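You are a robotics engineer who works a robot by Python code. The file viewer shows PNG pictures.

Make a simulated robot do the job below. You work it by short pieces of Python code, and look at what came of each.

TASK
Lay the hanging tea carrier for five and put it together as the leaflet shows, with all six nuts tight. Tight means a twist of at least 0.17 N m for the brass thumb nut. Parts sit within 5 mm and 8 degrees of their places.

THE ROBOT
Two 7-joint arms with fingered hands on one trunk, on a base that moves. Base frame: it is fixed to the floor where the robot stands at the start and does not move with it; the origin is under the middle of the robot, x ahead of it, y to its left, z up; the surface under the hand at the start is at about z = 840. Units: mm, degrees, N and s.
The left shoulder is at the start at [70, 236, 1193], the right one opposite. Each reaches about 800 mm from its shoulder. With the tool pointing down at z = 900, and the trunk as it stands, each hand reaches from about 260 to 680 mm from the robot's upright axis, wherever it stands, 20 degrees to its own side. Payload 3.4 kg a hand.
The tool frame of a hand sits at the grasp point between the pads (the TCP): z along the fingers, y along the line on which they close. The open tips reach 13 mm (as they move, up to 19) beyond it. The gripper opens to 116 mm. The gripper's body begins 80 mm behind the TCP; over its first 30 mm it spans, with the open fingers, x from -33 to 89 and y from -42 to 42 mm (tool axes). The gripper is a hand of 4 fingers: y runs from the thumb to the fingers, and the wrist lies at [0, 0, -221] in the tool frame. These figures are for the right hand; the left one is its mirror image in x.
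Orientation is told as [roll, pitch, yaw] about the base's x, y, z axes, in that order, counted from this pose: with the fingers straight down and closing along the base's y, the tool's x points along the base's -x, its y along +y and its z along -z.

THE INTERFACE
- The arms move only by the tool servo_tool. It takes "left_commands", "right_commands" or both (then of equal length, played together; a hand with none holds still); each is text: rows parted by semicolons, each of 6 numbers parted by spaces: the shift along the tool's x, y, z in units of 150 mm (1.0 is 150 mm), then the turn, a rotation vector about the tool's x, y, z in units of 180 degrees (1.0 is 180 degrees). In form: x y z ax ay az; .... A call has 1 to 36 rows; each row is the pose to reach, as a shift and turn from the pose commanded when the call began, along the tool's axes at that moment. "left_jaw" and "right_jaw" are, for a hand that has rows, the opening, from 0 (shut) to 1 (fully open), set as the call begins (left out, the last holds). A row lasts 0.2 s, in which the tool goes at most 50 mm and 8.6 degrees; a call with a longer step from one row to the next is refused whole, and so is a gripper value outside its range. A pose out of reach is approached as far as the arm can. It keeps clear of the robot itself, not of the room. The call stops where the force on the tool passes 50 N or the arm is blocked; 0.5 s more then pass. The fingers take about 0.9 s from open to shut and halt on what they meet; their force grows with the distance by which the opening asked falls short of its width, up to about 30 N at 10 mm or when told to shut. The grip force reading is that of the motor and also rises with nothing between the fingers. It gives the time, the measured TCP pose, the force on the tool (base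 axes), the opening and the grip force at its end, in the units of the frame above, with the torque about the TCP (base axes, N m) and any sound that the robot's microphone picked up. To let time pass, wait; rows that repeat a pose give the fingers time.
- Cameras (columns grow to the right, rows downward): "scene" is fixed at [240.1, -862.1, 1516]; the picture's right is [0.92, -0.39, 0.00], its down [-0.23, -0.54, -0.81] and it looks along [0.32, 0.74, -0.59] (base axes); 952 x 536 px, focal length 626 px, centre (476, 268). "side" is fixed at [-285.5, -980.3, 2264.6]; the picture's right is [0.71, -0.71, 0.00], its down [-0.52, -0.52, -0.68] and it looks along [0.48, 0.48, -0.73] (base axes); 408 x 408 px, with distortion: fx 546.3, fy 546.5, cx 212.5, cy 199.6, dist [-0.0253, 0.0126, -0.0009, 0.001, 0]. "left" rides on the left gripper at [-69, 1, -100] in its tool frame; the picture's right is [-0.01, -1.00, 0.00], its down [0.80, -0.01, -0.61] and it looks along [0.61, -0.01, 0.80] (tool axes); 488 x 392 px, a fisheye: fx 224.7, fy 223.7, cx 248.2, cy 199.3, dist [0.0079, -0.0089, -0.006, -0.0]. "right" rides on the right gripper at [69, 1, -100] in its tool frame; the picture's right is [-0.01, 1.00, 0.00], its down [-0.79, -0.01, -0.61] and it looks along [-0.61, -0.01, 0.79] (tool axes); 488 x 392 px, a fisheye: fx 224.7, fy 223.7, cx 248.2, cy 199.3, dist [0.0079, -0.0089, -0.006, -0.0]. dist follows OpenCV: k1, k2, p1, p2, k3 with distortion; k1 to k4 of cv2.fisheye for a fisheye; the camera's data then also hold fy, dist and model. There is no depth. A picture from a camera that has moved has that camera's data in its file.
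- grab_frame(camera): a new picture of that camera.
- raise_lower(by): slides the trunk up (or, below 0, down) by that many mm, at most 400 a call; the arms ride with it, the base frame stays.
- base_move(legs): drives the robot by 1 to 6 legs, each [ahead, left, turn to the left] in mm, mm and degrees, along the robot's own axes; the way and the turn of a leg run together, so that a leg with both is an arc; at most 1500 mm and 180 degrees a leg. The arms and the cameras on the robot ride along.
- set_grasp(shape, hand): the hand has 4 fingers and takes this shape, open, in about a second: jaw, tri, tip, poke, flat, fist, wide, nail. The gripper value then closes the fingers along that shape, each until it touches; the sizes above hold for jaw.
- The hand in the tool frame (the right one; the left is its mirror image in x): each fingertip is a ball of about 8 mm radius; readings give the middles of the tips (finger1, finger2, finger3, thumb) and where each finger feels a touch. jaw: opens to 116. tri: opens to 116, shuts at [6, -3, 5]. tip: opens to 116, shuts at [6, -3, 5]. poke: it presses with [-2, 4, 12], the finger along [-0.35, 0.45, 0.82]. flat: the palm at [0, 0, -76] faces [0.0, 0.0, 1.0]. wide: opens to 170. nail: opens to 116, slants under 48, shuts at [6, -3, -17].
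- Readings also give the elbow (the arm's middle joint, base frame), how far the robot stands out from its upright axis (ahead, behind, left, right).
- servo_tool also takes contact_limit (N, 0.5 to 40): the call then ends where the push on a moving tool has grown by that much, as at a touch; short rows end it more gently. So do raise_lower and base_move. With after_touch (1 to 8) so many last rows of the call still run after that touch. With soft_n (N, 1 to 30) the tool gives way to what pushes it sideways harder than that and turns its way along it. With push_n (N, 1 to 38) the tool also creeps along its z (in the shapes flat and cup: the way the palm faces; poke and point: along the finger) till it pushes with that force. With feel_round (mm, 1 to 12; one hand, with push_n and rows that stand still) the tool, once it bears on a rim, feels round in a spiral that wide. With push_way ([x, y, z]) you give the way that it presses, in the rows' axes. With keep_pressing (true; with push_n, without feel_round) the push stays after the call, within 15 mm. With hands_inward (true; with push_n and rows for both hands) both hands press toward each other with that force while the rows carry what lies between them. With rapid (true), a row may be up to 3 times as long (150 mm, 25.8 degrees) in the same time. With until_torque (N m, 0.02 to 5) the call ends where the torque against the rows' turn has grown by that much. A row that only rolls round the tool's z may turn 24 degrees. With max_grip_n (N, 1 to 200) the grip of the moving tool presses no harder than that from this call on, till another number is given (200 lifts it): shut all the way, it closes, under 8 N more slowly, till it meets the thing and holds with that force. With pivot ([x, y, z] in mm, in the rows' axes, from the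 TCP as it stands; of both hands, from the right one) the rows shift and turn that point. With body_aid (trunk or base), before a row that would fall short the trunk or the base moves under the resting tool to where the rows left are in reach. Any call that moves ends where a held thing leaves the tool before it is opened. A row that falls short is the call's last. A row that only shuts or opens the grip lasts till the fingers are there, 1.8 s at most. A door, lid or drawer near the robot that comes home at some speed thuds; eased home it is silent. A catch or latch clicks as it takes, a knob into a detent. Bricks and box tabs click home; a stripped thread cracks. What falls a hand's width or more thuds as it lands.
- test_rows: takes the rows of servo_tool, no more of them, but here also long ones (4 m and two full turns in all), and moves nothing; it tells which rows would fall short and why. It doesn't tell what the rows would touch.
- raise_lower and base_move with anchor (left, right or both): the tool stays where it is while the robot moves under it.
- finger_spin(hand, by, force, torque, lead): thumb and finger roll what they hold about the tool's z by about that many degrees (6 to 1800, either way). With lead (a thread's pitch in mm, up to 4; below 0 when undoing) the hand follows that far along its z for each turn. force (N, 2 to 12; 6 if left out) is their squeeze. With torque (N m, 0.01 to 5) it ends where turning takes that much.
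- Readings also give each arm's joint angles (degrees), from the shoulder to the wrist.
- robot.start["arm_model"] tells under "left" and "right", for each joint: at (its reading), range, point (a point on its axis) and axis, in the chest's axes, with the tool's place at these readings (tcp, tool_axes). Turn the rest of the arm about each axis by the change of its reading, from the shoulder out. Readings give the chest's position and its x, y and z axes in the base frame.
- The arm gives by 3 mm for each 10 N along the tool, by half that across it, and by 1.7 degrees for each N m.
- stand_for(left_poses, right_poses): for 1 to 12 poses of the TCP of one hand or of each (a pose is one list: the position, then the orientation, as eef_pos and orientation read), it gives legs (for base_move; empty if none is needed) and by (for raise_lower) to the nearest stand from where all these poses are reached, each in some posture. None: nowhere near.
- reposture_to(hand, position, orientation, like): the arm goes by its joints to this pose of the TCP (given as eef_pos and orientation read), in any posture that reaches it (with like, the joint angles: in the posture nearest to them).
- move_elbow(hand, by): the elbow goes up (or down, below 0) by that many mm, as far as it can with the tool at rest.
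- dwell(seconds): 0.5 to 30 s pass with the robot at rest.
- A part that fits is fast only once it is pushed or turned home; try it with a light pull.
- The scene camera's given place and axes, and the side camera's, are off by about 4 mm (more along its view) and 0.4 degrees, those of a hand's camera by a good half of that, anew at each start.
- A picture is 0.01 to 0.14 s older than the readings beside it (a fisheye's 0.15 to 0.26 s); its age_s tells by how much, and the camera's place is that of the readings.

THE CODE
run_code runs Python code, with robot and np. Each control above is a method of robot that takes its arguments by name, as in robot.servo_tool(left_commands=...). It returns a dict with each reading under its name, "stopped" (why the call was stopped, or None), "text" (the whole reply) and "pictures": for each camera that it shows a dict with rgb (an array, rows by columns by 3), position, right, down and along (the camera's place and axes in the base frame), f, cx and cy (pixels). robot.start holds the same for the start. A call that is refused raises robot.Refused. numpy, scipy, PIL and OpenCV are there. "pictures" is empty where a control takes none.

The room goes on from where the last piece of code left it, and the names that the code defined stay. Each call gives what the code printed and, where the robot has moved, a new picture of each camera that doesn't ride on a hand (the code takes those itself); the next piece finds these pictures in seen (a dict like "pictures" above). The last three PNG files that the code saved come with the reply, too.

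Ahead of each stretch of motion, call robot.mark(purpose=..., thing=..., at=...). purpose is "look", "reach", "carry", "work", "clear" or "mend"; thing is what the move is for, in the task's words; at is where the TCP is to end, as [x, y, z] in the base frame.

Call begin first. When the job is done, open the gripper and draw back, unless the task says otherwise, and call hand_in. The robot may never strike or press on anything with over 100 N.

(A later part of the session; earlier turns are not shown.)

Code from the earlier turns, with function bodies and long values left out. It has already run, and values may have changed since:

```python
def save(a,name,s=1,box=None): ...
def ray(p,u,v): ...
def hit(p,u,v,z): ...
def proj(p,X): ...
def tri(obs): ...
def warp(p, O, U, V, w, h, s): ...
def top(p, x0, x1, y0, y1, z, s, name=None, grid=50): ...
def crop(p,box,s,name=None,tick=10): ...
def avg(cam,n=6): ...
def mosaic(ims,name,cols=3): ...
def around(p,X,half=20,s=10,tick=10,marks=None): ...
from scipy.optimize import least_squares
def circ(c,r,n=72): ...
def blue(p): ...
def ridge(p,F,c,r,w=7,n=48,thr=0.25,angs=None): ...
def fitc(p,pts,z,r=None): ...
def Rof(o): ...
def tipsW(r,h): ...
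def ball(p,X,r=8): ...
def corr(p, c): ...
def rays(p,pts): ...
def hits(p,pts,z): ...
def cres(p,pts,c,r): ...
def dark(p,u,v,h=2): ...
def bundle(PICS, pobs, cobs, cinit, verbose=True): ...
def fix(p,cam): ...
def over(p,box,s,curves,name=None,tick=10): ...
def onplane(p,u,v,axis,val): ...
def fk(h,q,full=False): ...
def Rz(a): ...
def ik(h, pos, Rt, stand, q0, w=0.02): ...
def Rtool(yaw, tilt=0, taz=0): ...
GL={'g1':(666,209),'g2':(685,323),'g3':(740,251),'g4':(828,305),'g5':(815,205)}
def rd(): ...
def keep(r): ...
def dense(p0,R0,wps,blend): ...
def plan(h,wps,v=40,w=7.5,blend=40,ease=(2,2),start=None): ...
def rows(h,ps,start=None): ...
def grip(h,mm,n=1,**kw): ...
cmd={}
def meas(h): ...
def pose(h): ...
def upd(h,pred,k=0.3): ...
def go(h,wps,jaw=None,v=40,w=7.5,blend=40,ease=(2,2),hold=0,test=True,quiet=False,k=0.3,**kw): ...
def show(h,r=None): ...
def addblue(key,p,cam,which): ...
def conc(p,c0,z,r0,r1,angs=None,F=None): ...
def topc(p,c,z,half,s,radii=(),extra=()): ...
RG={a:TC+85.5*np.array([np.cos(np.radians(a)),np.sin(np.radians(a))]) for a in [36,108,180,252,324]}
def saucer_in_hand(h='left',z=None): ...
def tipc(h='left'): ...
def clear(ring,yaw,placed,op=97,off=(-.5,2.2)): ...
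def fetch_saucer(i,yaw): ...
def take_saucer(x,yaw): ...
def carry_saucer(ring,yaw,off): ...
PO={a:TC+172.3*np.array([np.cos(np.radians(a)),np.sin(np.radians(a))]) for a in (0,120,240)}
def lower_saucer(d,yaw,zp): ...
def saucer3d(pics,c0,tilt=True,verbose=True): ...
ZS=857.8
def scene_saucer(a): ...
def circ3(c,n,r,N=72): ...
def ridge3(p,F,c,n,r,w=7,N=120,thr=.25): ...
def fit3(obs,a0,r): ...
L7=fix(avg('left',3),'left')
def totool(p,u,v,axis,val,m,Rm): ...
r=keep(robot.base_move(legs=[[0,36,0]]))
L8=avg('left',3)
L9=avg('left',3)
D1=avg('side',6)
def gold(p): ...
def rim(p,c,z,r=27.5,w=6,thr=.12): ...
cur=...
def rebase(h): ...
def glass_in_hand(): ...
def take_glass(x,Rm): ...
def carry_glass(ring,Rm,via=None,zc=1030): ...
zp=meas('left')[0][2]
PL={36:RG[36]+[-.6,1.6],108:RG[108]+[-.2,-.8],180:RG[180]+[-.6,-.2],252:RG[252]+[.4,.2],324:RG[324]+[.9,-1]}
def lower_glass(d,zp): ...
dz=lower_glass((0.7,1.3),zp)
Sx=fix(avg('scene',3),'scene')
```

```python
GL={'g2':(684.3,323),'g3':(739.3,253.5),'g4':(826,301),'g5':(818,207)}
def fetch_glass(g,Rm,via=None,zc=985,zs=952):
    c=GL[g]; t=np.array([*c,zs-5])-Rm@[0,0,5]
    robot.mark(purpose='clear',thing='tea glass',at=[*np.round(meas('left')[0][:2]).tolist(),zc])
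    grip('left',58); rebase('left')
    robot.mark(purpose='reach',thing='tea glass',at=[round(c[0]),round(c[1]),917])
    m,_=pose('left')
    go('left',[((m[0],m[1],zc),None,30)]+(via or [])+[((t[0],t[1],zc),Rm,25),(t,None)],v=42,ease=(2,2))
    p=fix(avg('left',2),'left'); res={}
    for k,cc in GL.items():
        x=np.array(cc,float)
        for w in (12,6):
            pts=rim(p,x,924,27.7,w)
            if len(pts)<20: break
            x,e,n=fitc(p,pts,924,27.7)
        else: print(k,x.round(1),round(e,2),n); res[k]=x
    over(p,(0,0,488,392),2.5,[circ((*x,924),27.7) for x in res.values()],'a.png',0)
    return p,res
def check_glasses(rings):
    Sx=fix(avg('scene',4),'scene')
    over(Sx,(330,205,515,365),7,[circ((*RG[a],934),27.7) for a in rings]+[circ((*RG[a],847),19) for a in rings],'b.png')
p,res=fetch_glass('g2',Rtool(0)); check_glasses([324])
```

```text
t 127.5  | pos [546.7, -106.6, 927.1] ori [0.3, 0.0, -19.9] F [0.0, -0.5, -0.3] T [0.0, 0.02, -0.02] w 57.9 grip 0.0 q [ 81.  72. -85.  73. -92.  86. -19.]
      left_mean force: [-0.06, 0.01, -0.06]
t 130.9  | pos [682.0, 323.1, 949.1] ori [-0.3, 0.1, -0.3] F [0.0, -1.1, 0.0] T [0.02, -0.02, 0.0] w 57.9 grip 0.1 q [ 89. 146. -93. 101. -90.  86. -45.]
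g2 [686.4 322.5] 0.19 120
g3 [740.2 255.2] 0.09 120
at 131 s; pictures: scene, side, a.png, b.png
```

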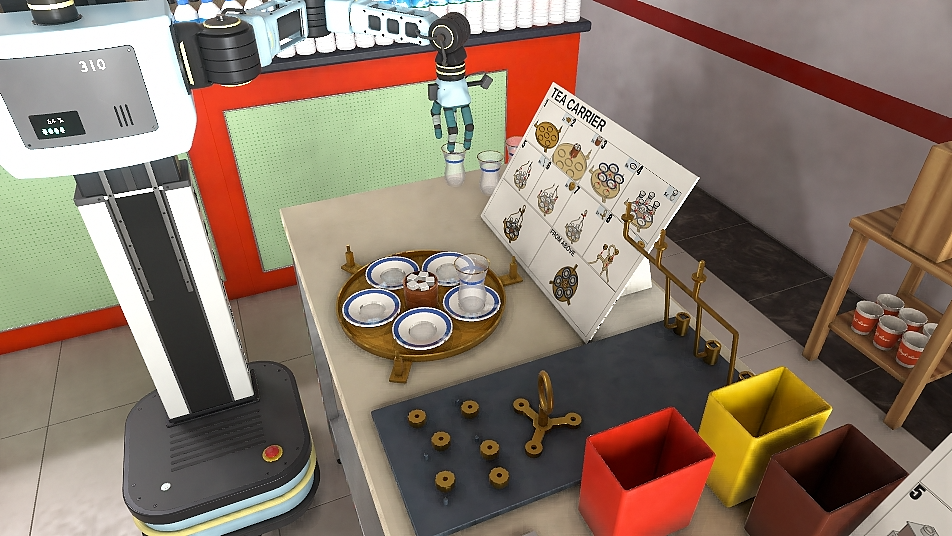

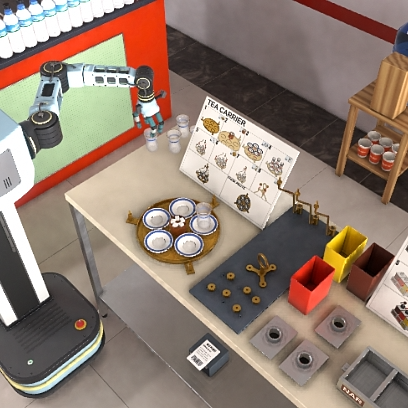

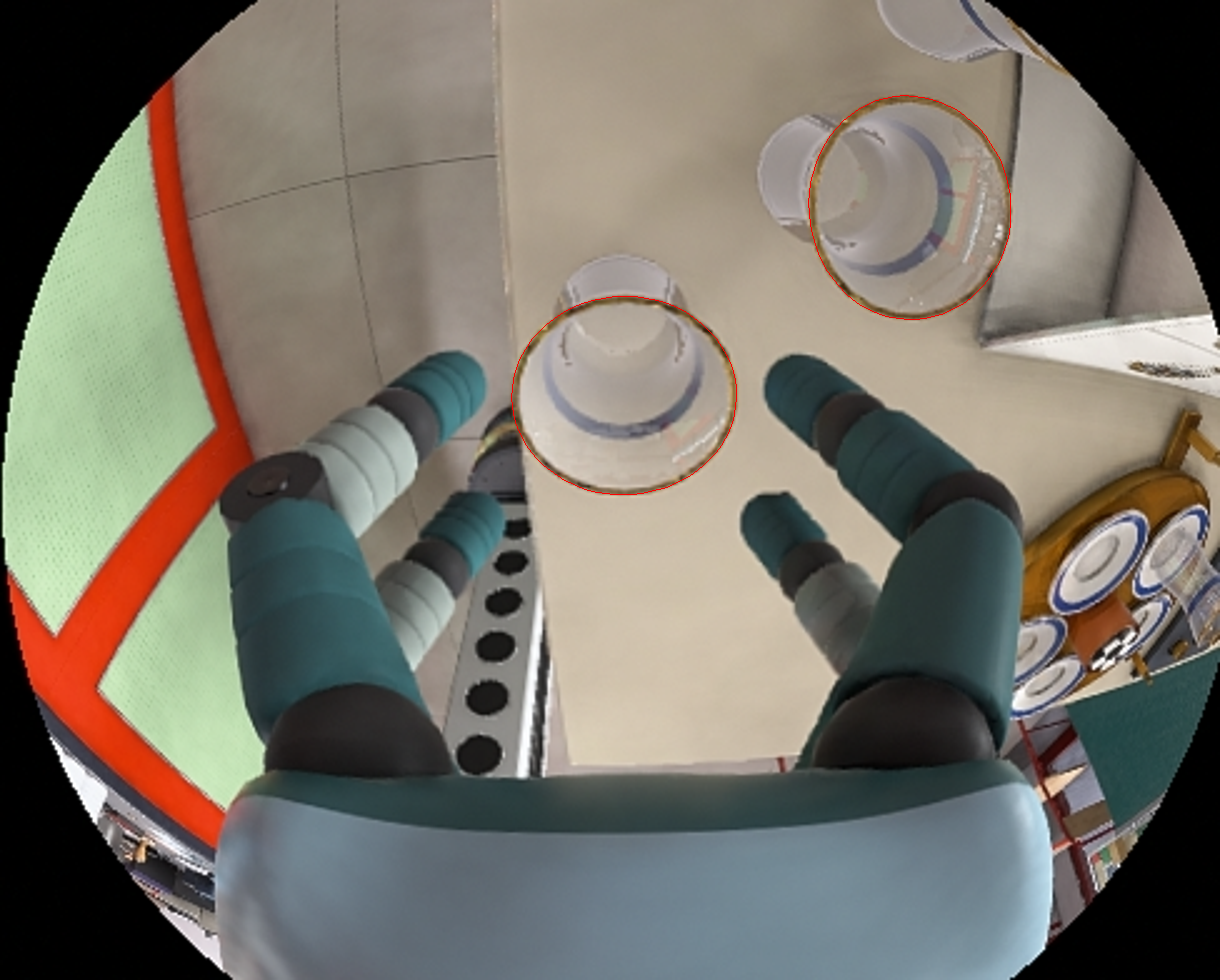

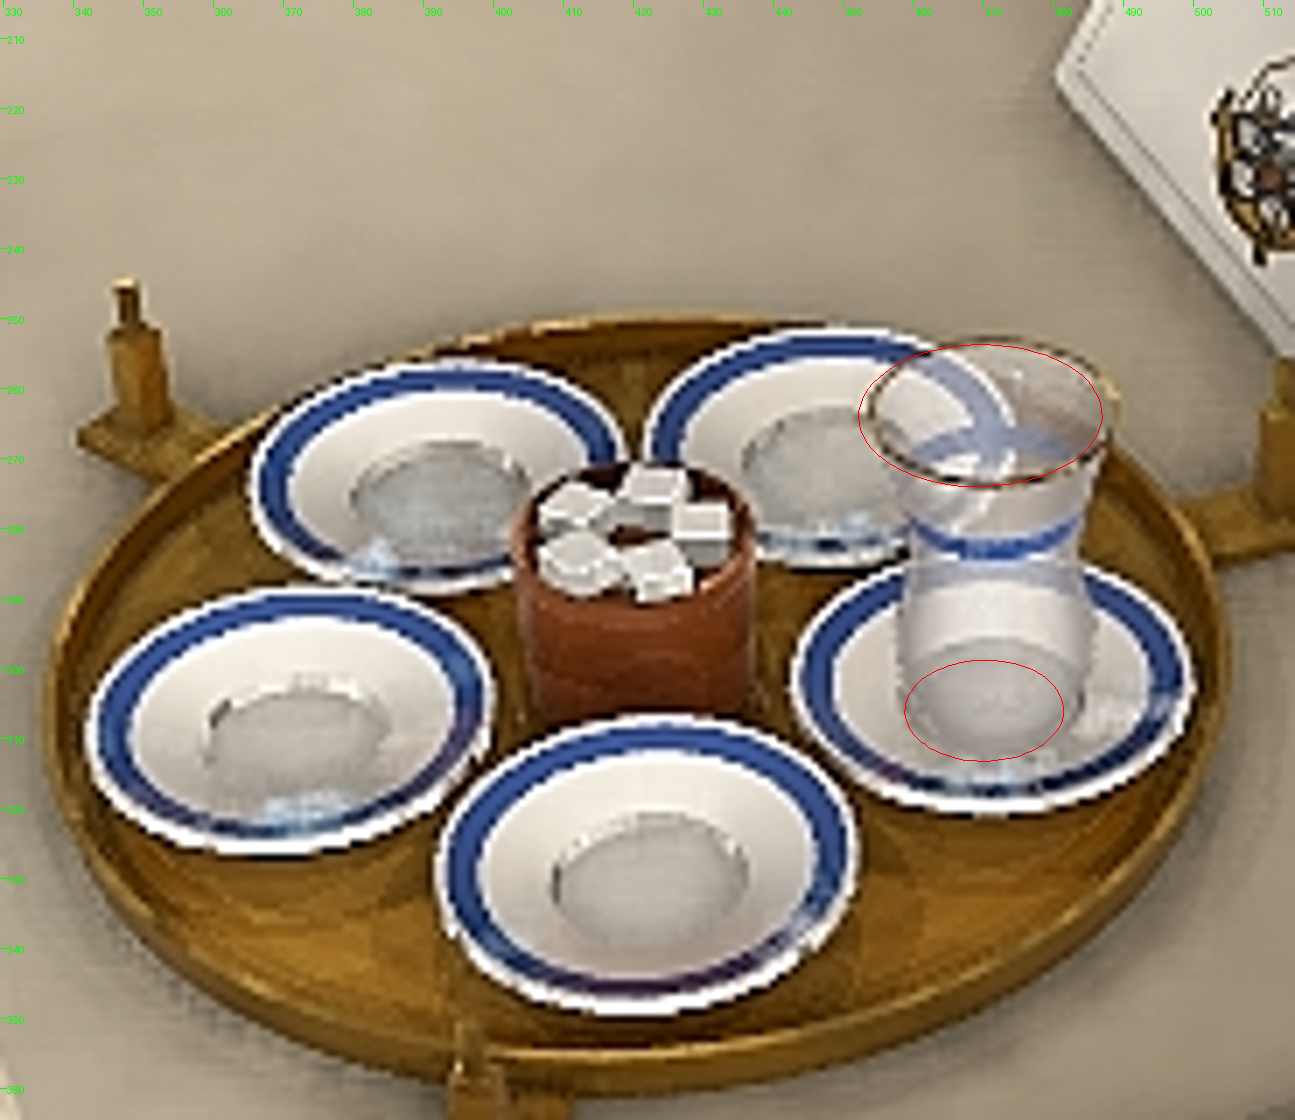

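```python
p,c=take_glass(res['g2']+[-.5,0],Rtool(0)); zp=meas('left')[0][2]; del GL['g2']
p,x,c,ctr=carry_glass(36,Rtool(-20),zc=1010)
```

```text
t 132.2  | pos [688.1, 321.7, 918.5] ori [-0.1, 0.1, 0.1] F [-0.5, 0.2, 0.5] T [0.0, -0.03, -0.01] w 59.5 grip 0.0 q [ 90. 144. -98.  99. -91.  82. -45.]
t 133.8  | pos [688.2, 321.8, 918.2] ori [-0.1, 0.1, 0.1] F [-1.0, 0.0, 0.4] T [0.0, 0.01, -0.01] w 32.6 grip 5.5 q [ 90. 144. -98.  99. -91.  82. -45.]
      left_mean force: [-0.02, 0.21, 0.18] / left_touch: [[-15.7, 17.4, 3.3], [16.4, 20.1, 3.2], [15.6, -19.3, 3.3], [-16.3, -17.8, 1.9]]
rim in tool [ 3.   1.3 -4.3] world [685.2 323.1 922.5] 112 0.2 tips [0.4 0.1 4.4]
t 137.6  | pos [545.3, -5.3, 943.0] ori [0.0, 0.1, -20.2] F [0.0, -0.2, -1.0] T [0.01, -0.04, 0.01] w 31.7 grip 8.3 q [ 74.  95. -78. 100. -90.  85. -14.]
      left_touch: [[-15.6, 18.2, 4.0], [16.5, 20.2, 2.8], [17.0, -18.6, 2.7], [-16.4, -18.2, 2.5]]
rim in tool [ 4.8  0.9 -7.5] world [541.1  -2.8 950.6] 54 1.02 tips [-0.2  0.4  3.7]
saucer [543.2  -3.8] 68 model [544.5  -4.2]
tips centre [545.6  -5.  939.3]
at 138 s; pictures: scene, side, a.png
```

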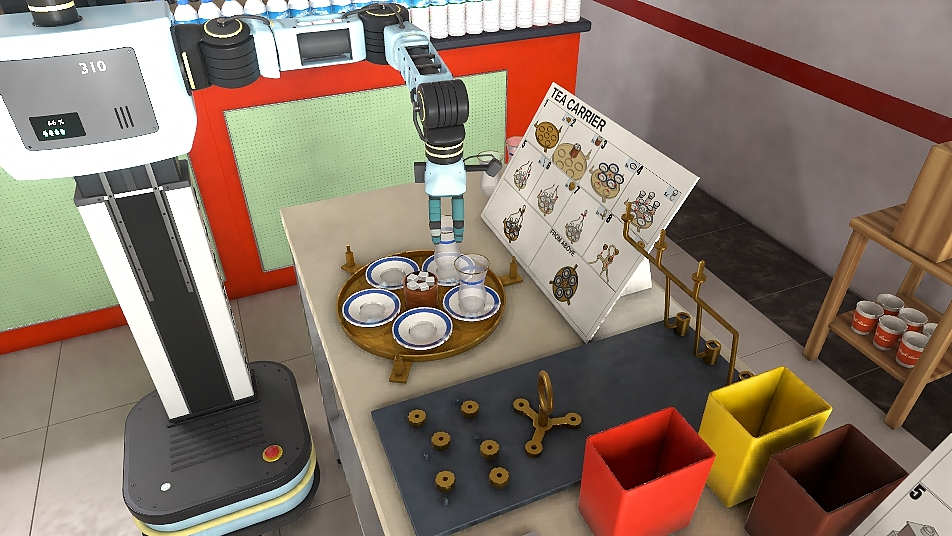

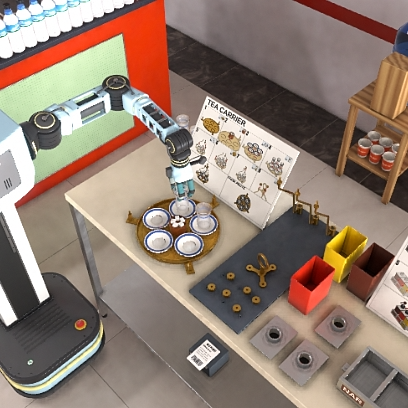

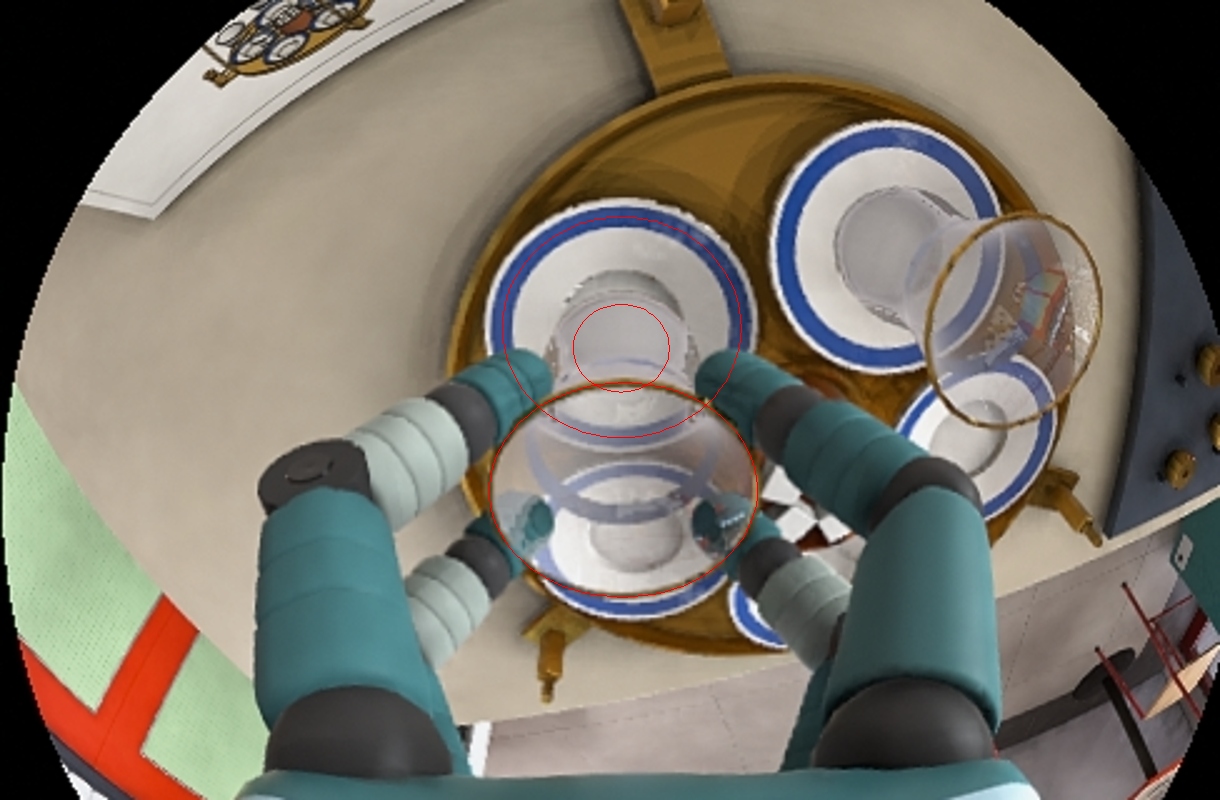

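```python
def gfit(p,c,r,F,w=4,thr=.12,tilt=False):
    pts=ridge(p,F,np.array(c),r,w,n=120,thr=thr); return pts
Sx=fix(avg('scene',4),'scene')
mosaic([over(Sx,(415,215,485,295),11,[circ((*PL[36],ZS),41.5),circ((*PL[36],950),27.7),circ((*PL[36],864),19),circ((*PL[36],885),22)]),over(p,(200,90,300,250),5.5,[circ((*x,ZS),41.5),circ((*x,864),19),circ((*x,847),21)])],'a.png',2)
```

```text
at 138 s; pictures: a.png
```

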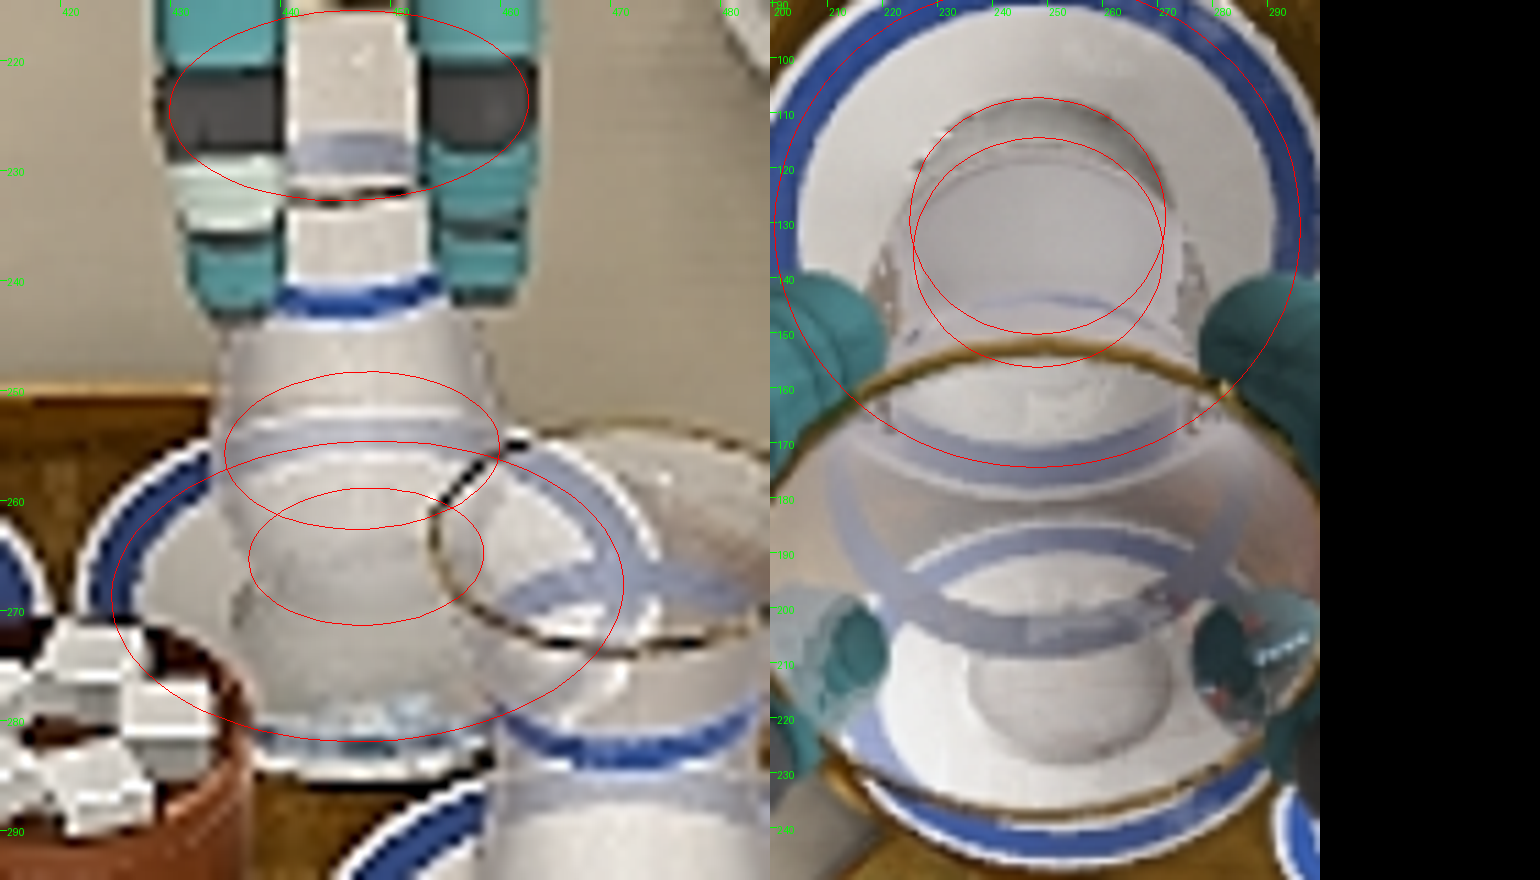

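```python
dz=lower_glass((0.2,-0.7),zp); print(dz)
if dz<10.8:
    p,res=fetch_glass('g3',Rtool(0),via=[((665,200,985),None,60)]); check_glasses([324,36])
```

```text
t 139.5 STOP:stopped in row 6 (left hand): the force on the tool changed by as much as was asked; the commanded pose now lies on the row's line, as far along as the tool got | pos [545.6, -5.3, 927.4] ori [-0.1, 0.1, -20.2] F [-0.4, -0.1, -0.7] T [0.01, 0.05, -0.03] w 32.1 grip 7.6 q [ 72.  94. -79. 100. -90.  82. -14.]
      left_touch: [[-15.8, 18.1, 2.6], [17.1, 19.8, 2.6], [16.9, -19.6, 2.7], [-15.9, -18.3, 1.7]]
9.199999999999932
t 140.6  | pos [545.6, -5.2, 927.5] ori [-0.1, 0.0, -20.2] F [-0.1, -0.3, -0.7] T [-0.04, -0.03, 0.03] w 58.0 grip 0.1 q [ 72.  94. -79. 100. -90.  82. -14.]
      left_mean force: [-0.17, -0.06, 0.01]
t 143.6  | pos [738.1, 254.3, 952.4] ori [0.1, -0.4, 0.3] F [-0.7, 0.0, 0.0] T [0.0, 0.01, 0.0] w 57.8 grip 0.1 q [ 77. 128. -90.  84. -82.  81. -44.]
g3 [741.  252.7] 0.09 120
g4 [826.8 295.6] 0.1 78
g5 [819.5 211.1] 0.1 89
at 144 s; pictures: scene, side, a.png, b.png
```

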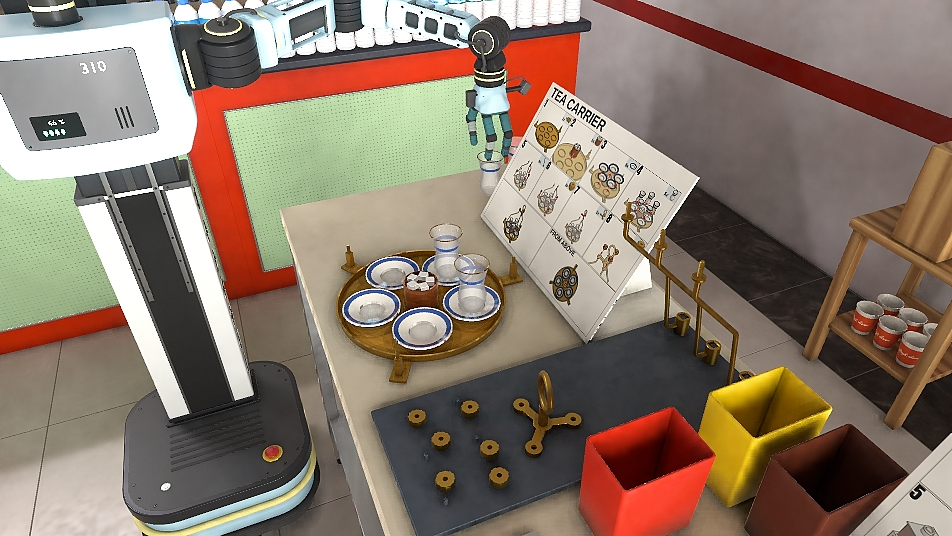

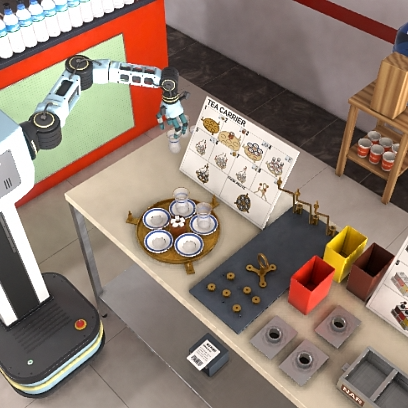

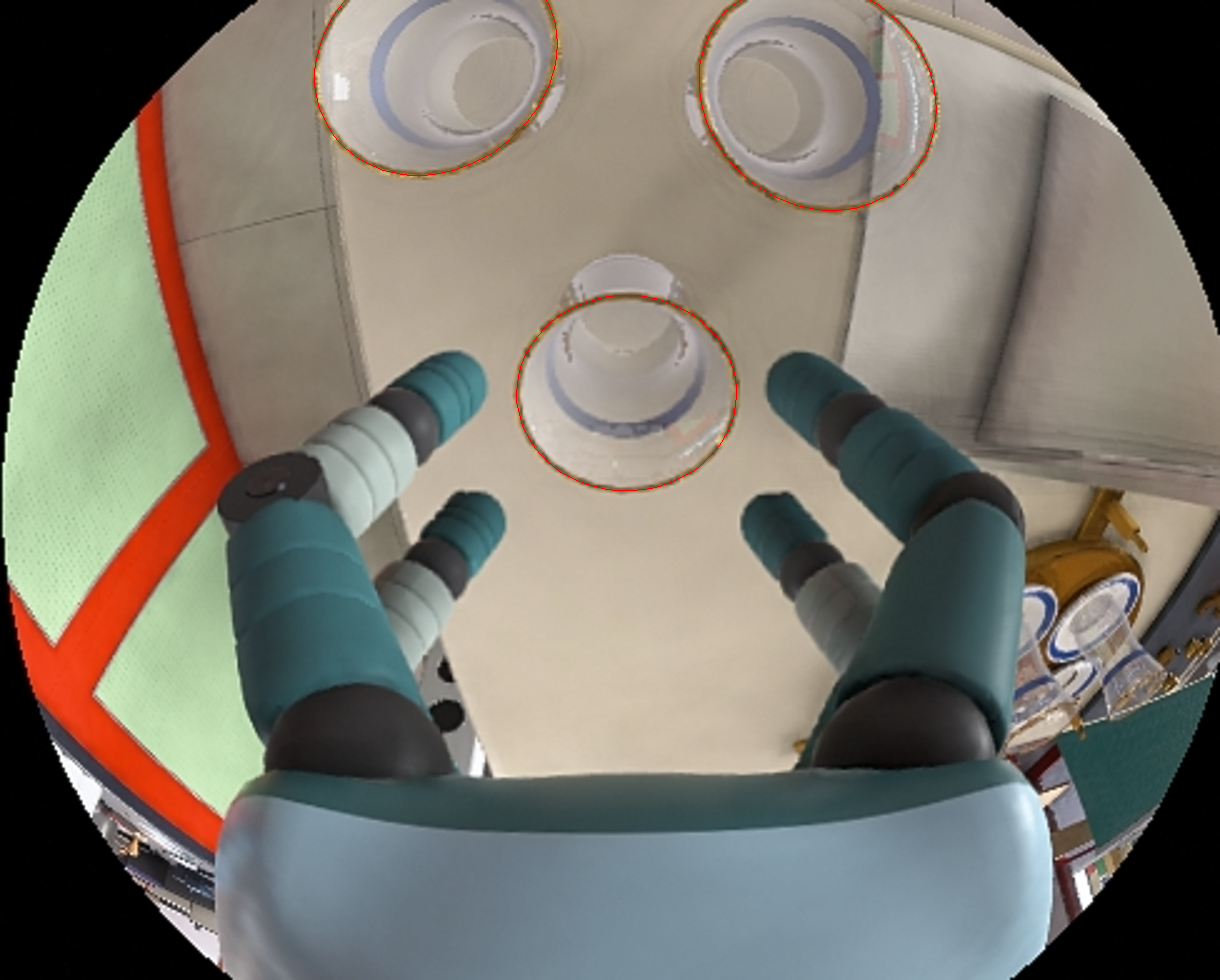

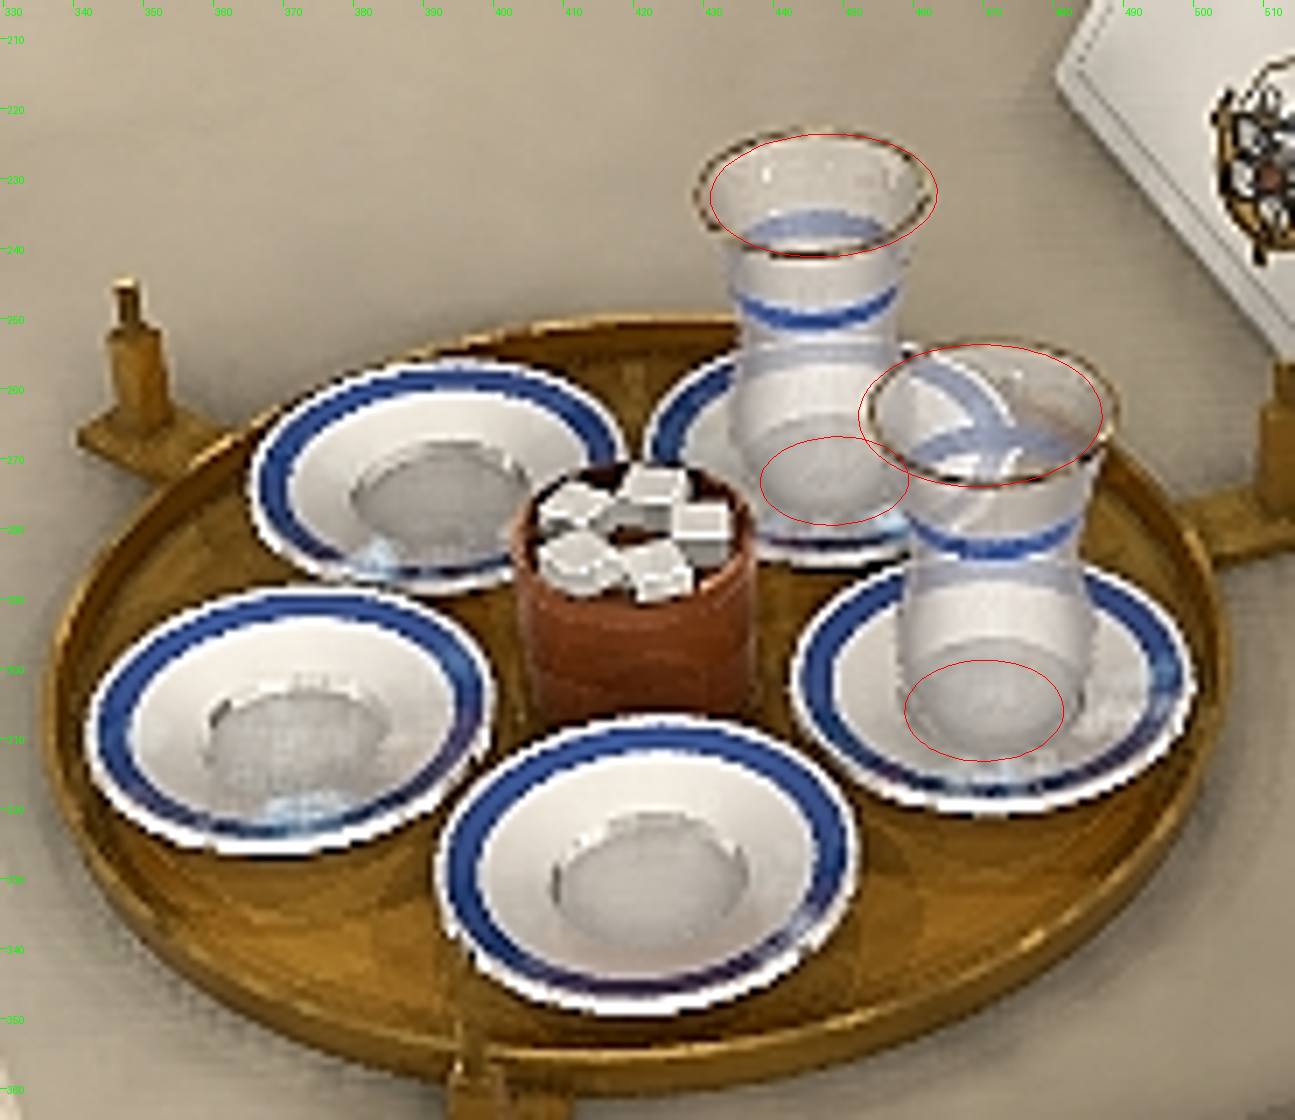

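```python
GL['g4']=(826.3,296.2); GL['g5']=(819,211.7)
p,c=take_glass(res['g3']+[-1,-.4],Rtool(0)); zp=meas('left')[0][2]; del GL['g3']
p,x,c,ctr=carry_glass(252,Rtool(-25),zc=1035)
def foot_check(ring,p,x,zb):
    Sx=fix(avg('scene',4),'scene'); g=PL[ring]; u,v=proj(Sx,[*g,890]).astype(int)
    mosaic([over(Sx,(u-35,v-45,u+35,v+40),10,[circ((*g,ZS),41.5),circ((*g,zb+86),27.7),circ((*g,zb),19),circ((*g,zb+21),23.5)]),over(p,(200,90,300,245),5.5,[circ((*x,ZS),41.5),circ((*x,zb),19),circ((*x,847),21)])],'a.png',2)
foot_check(252,p,x,meas('left')[0][2]-zp+838.5)
```

```text
t 144.9  | pos [740.2, 251.7, 916.6] ori [0.2, -0.2, 0.2] F [0.6, -1.3, 0.4] T [0.01, -0.01, 0.02] w 58.9 grip 0.1 q [ 82. 126. -98.  82. -83.  76. -44.]
t 146.5  | pos [740.2, 251.7, 916.5] ori [0.1, -0.3, 0.2] F [-0.8, 0.5, 0.6] T [-0.01, -0.02, -0.01] w 33.1 grip 5.8 q [ 82. 126. -98.  82. -83.  76. -44.]
      left_mean force: [-0.24, 0.13, 0.08] / left_touch: [[-15.2, 18.5, 2.8], [15.8, 18.7, 2.8], [16.1, -17.6, 2.8], [-16.6, -19.1, 3.0]]
rim in tool [-0.5  1.3 -7. ] world [740.6 253.  923.6] 113 0.21 tips [0.2 0.1 4.3]
t 151.1  | pos [451.0, -138.0, 946.2] ori [-0.2, 0.3, -24.9] F [-0.5, 0.1, -1.8] T [-0.02, -0.01, 0.0] w 33.1 grip 7.7 q [  70.   63.  -66.   81. -100.   94.  -10.]
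      left_touch: [[-16.2, 19.2, 2.8], [14.7, 18.6, 2.1], [16.0, -17.1, 2.7], [-16.8, -18.6, 3.2]]
rim in tool [ 0.5  1.  -7.3] world [ 451.1 -136.9  953.5] 102 0.3 tips [-0.3  0.1  4. ]
saucer [ 449.5 -137.3] 67 model [ 449.9 -137.2]
tips centre [ 451.4 -138.   942.2]
at 151 s; pictures: scene, side, a.png
```

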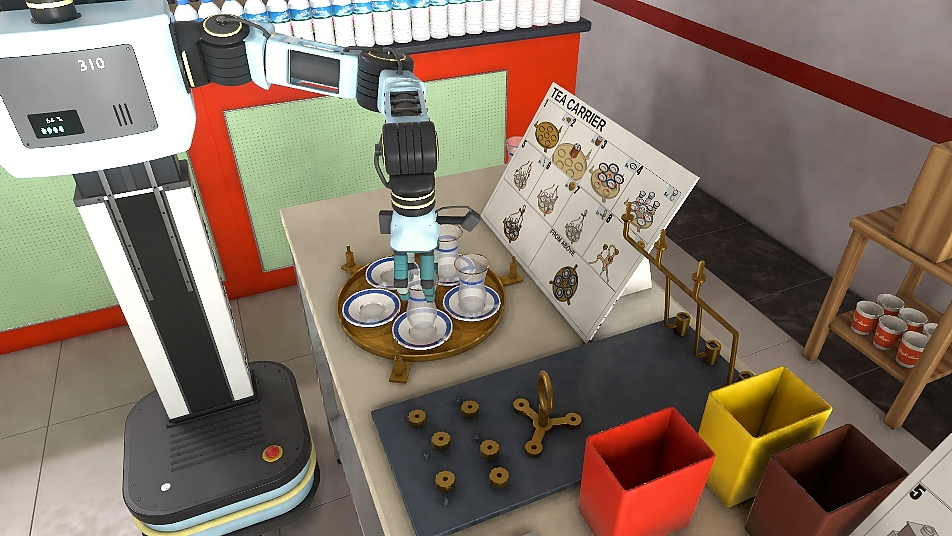

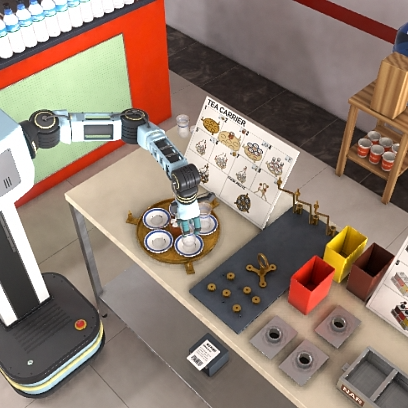

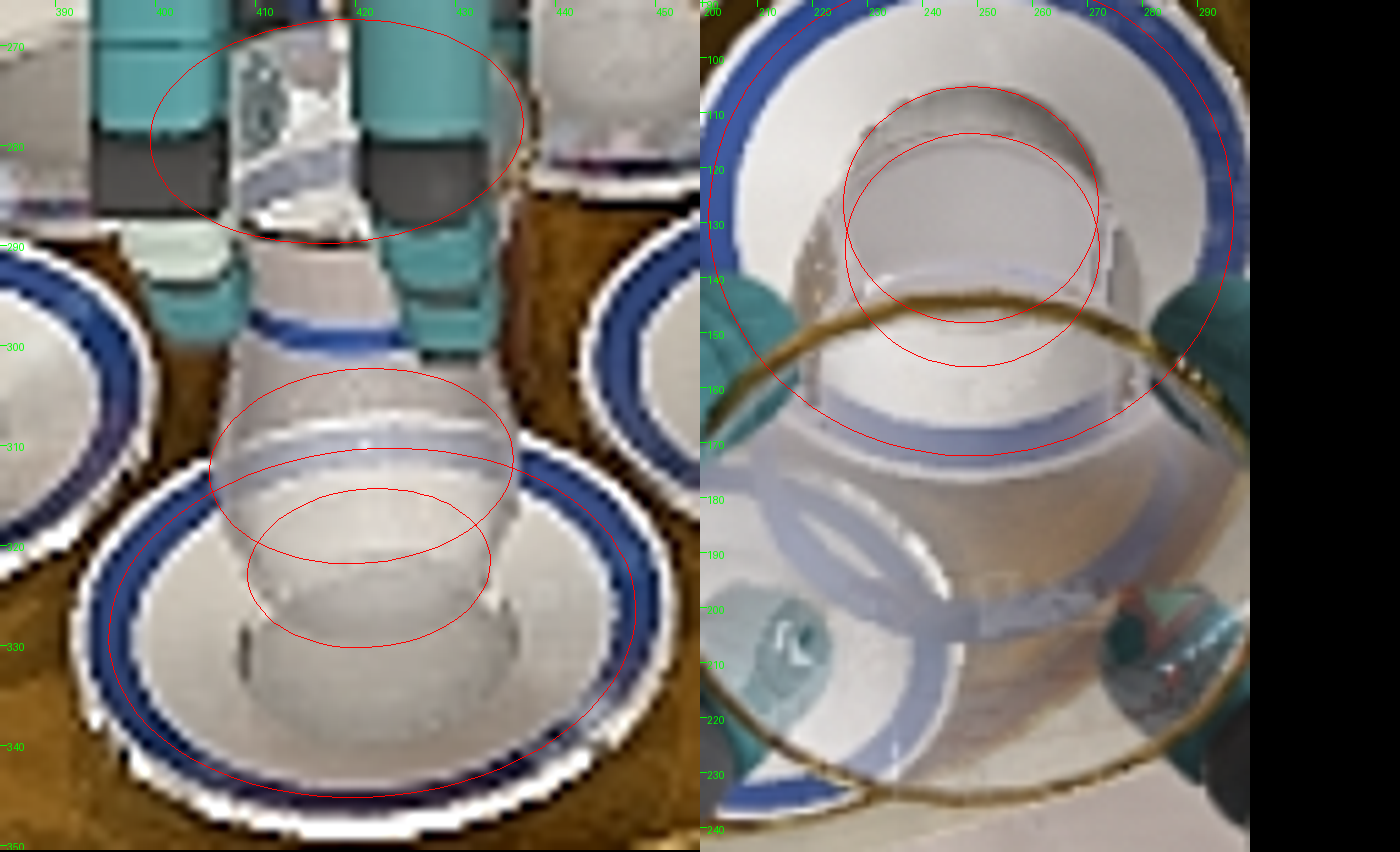

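```python
dz=lower_glass((-1.2,0.1),zp); print(dz)
if dz<10.8:
    p,res=fetch_glass('g4',Rtool(0),via=[((690,255,985),None,70)]); check_glasses([324,36,252])
```

```text
t 153.1 STOP:stopped in row 7 (left hand): the force on the tool changed by as much as was asked; the commanded pose now lies on the row's line, as far along as the tool got | pos [447.7, -135.7, 925.8] ori [-0.1, 0.2, -24.9] F [0.1, 0.3, -0.6] T [0.01, -0.03, -0.01] w 33.1 grip 8.4 q [  68.   63.  -67.   81. -100.   91.   -9.]
      left_touch: [[-15.4, 19.1, 2.6], [15.3, 19.3, 2.7], [16.0, -16.9, 3.5], [-17.5, -19.2, 3.5]]
9.299999999999955
t 154.7  | pos [447.6, -135.4, 925.8] ori [-0.2, 0.3, -24.9] F [0.8, -0.2, 0.6] T [0.0, 0.0, -0.04] w 57.6 grip 0.0 q [  68.   63.  -67.   81. -100.   91.   -9.]
      left_mean force: [-0.15, -0.11, 0.12]
t 158.9  | pos [828.0, 296.6, 953.7] ori [-0.2, 0.2, -0.1] F [0.0, 0.3, 0.8] T [0.0, 0.0, 0.01] w 57.6 grip 0.2 q [ 71. 112. -93.  44. -70.  81. -69.]
g4 [829.4 295.6] 0.1 120
g5 [821.8 212.3] 0.27 69
at 159 s; pictures: scene, side, a.png, b.png
```

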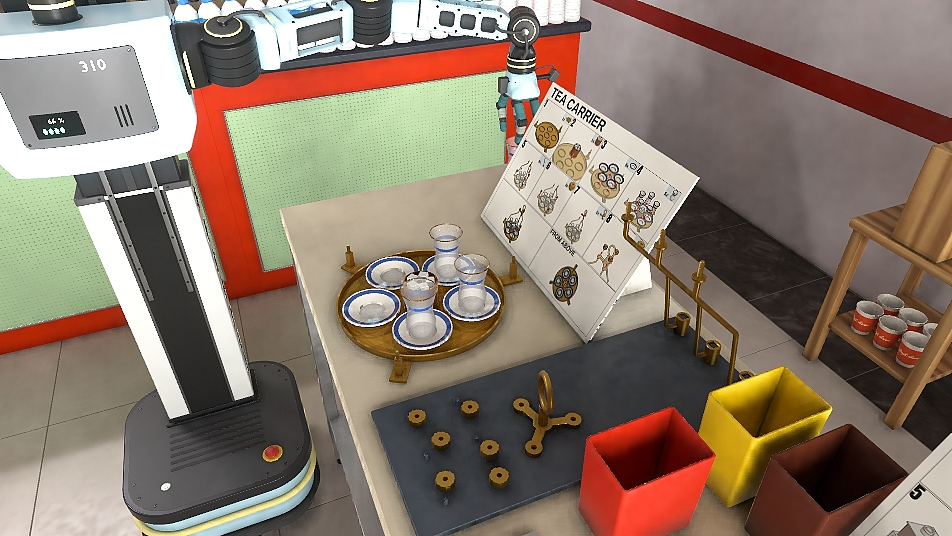

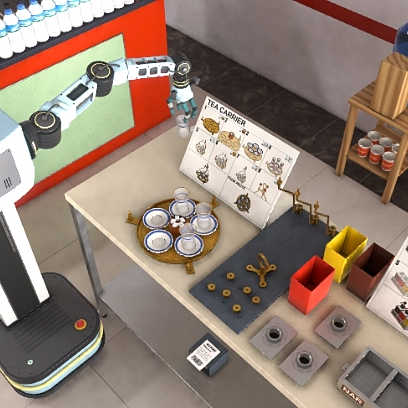

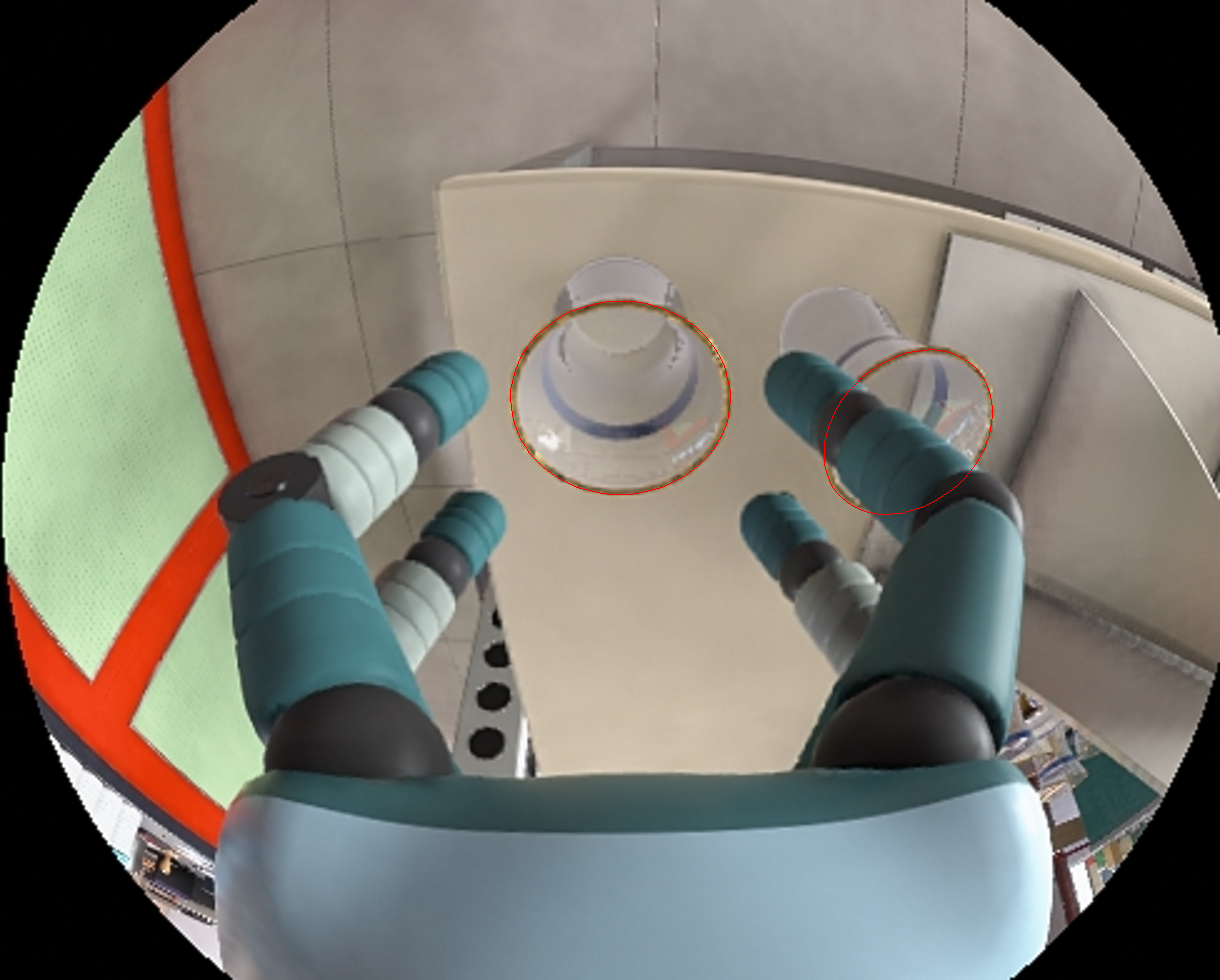

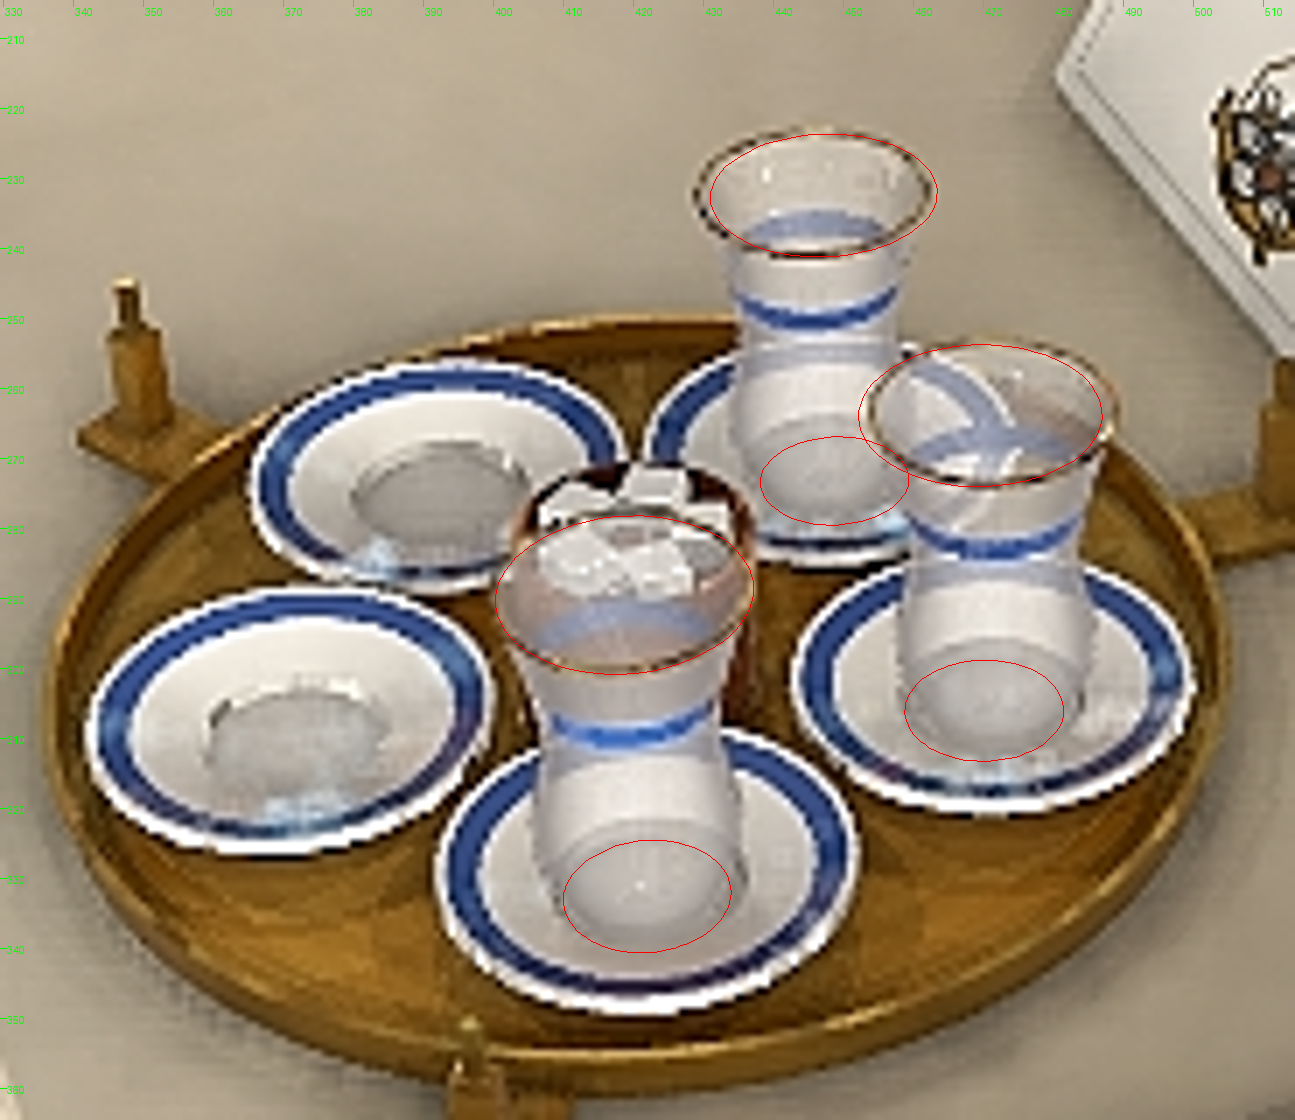

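```python
G4=p
p,c=take_glass(res['g4']+[-1,-.5],Rtool(0)); zp=meas('left')[0][2]; del GL['g4']
p,x,c,ctr=carry_glass(180,Rtool(-25),via=[((690,265,1020),None,70)],zc=1020)
foot_check(180,p,x,meas('left')[0][2]-zp+838.5)
```

```text
t 160.1  | pos [830.1, 293.1, 914.6] ori [0.1, -0.2, 0.0] F [-0.4, -0.6, 0.5] T [-0.01, -0.01, -0.01] w 59.3 grip 0.1 q [  75.  109. -102.   42.  -66.   76.  -70.]
t 162.1  | pos [830.1, 293.1, 914.4] ori [0.1, -0.2, 0.0] F [-0.7, -0.2, 0.6] T [0.0, -0.01, 0.0] w 31.6 grip 7.9 q [  75.  109. -102.   42.  -66.   76.  -70.]
      left_mean force: [0.05, -0.11, -0.04] / left_touch: [[-16.0, 16.3, 3.3], [16.0, 18.3, 3.0], [15.6, -18.3, 2.7], [-15.0, -19.1, 2.8]]
rim in tool [  3.2  -0.8 -10.8] world [826.9 292.3 925.2] 62 0.43 tips [-0.2 -0.1  3.8]
t 167.0  | pos [386.9, -53.8, 946.0] ori [0.4, 0.1, -25.0] F [-0.1, -0.7, -1.7] T [-0.02, -0.01, 0.05] w 29.3 grip 8.0 q [ 55.  74. -55. 110. -98.  95.   8.]
      left_touch: [[-16.2, 15.3, 2.5], [16.8, 18.0, 2.6], [16.2, -18.6, 3.0], [-13.8, -18.5, 1.9]]
rim in tool [  3.9  -3.  -11.2] world [382.1 -54.9 957.2] 40 0.25 tips [-0.1 -0.4  3.6]
saucer [388.7 -55.9] 79 model [389.8 -56.3]
tips centre [386.8 -54.2 942.4]
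at 167 s; pictures: scene, side, a.png
```

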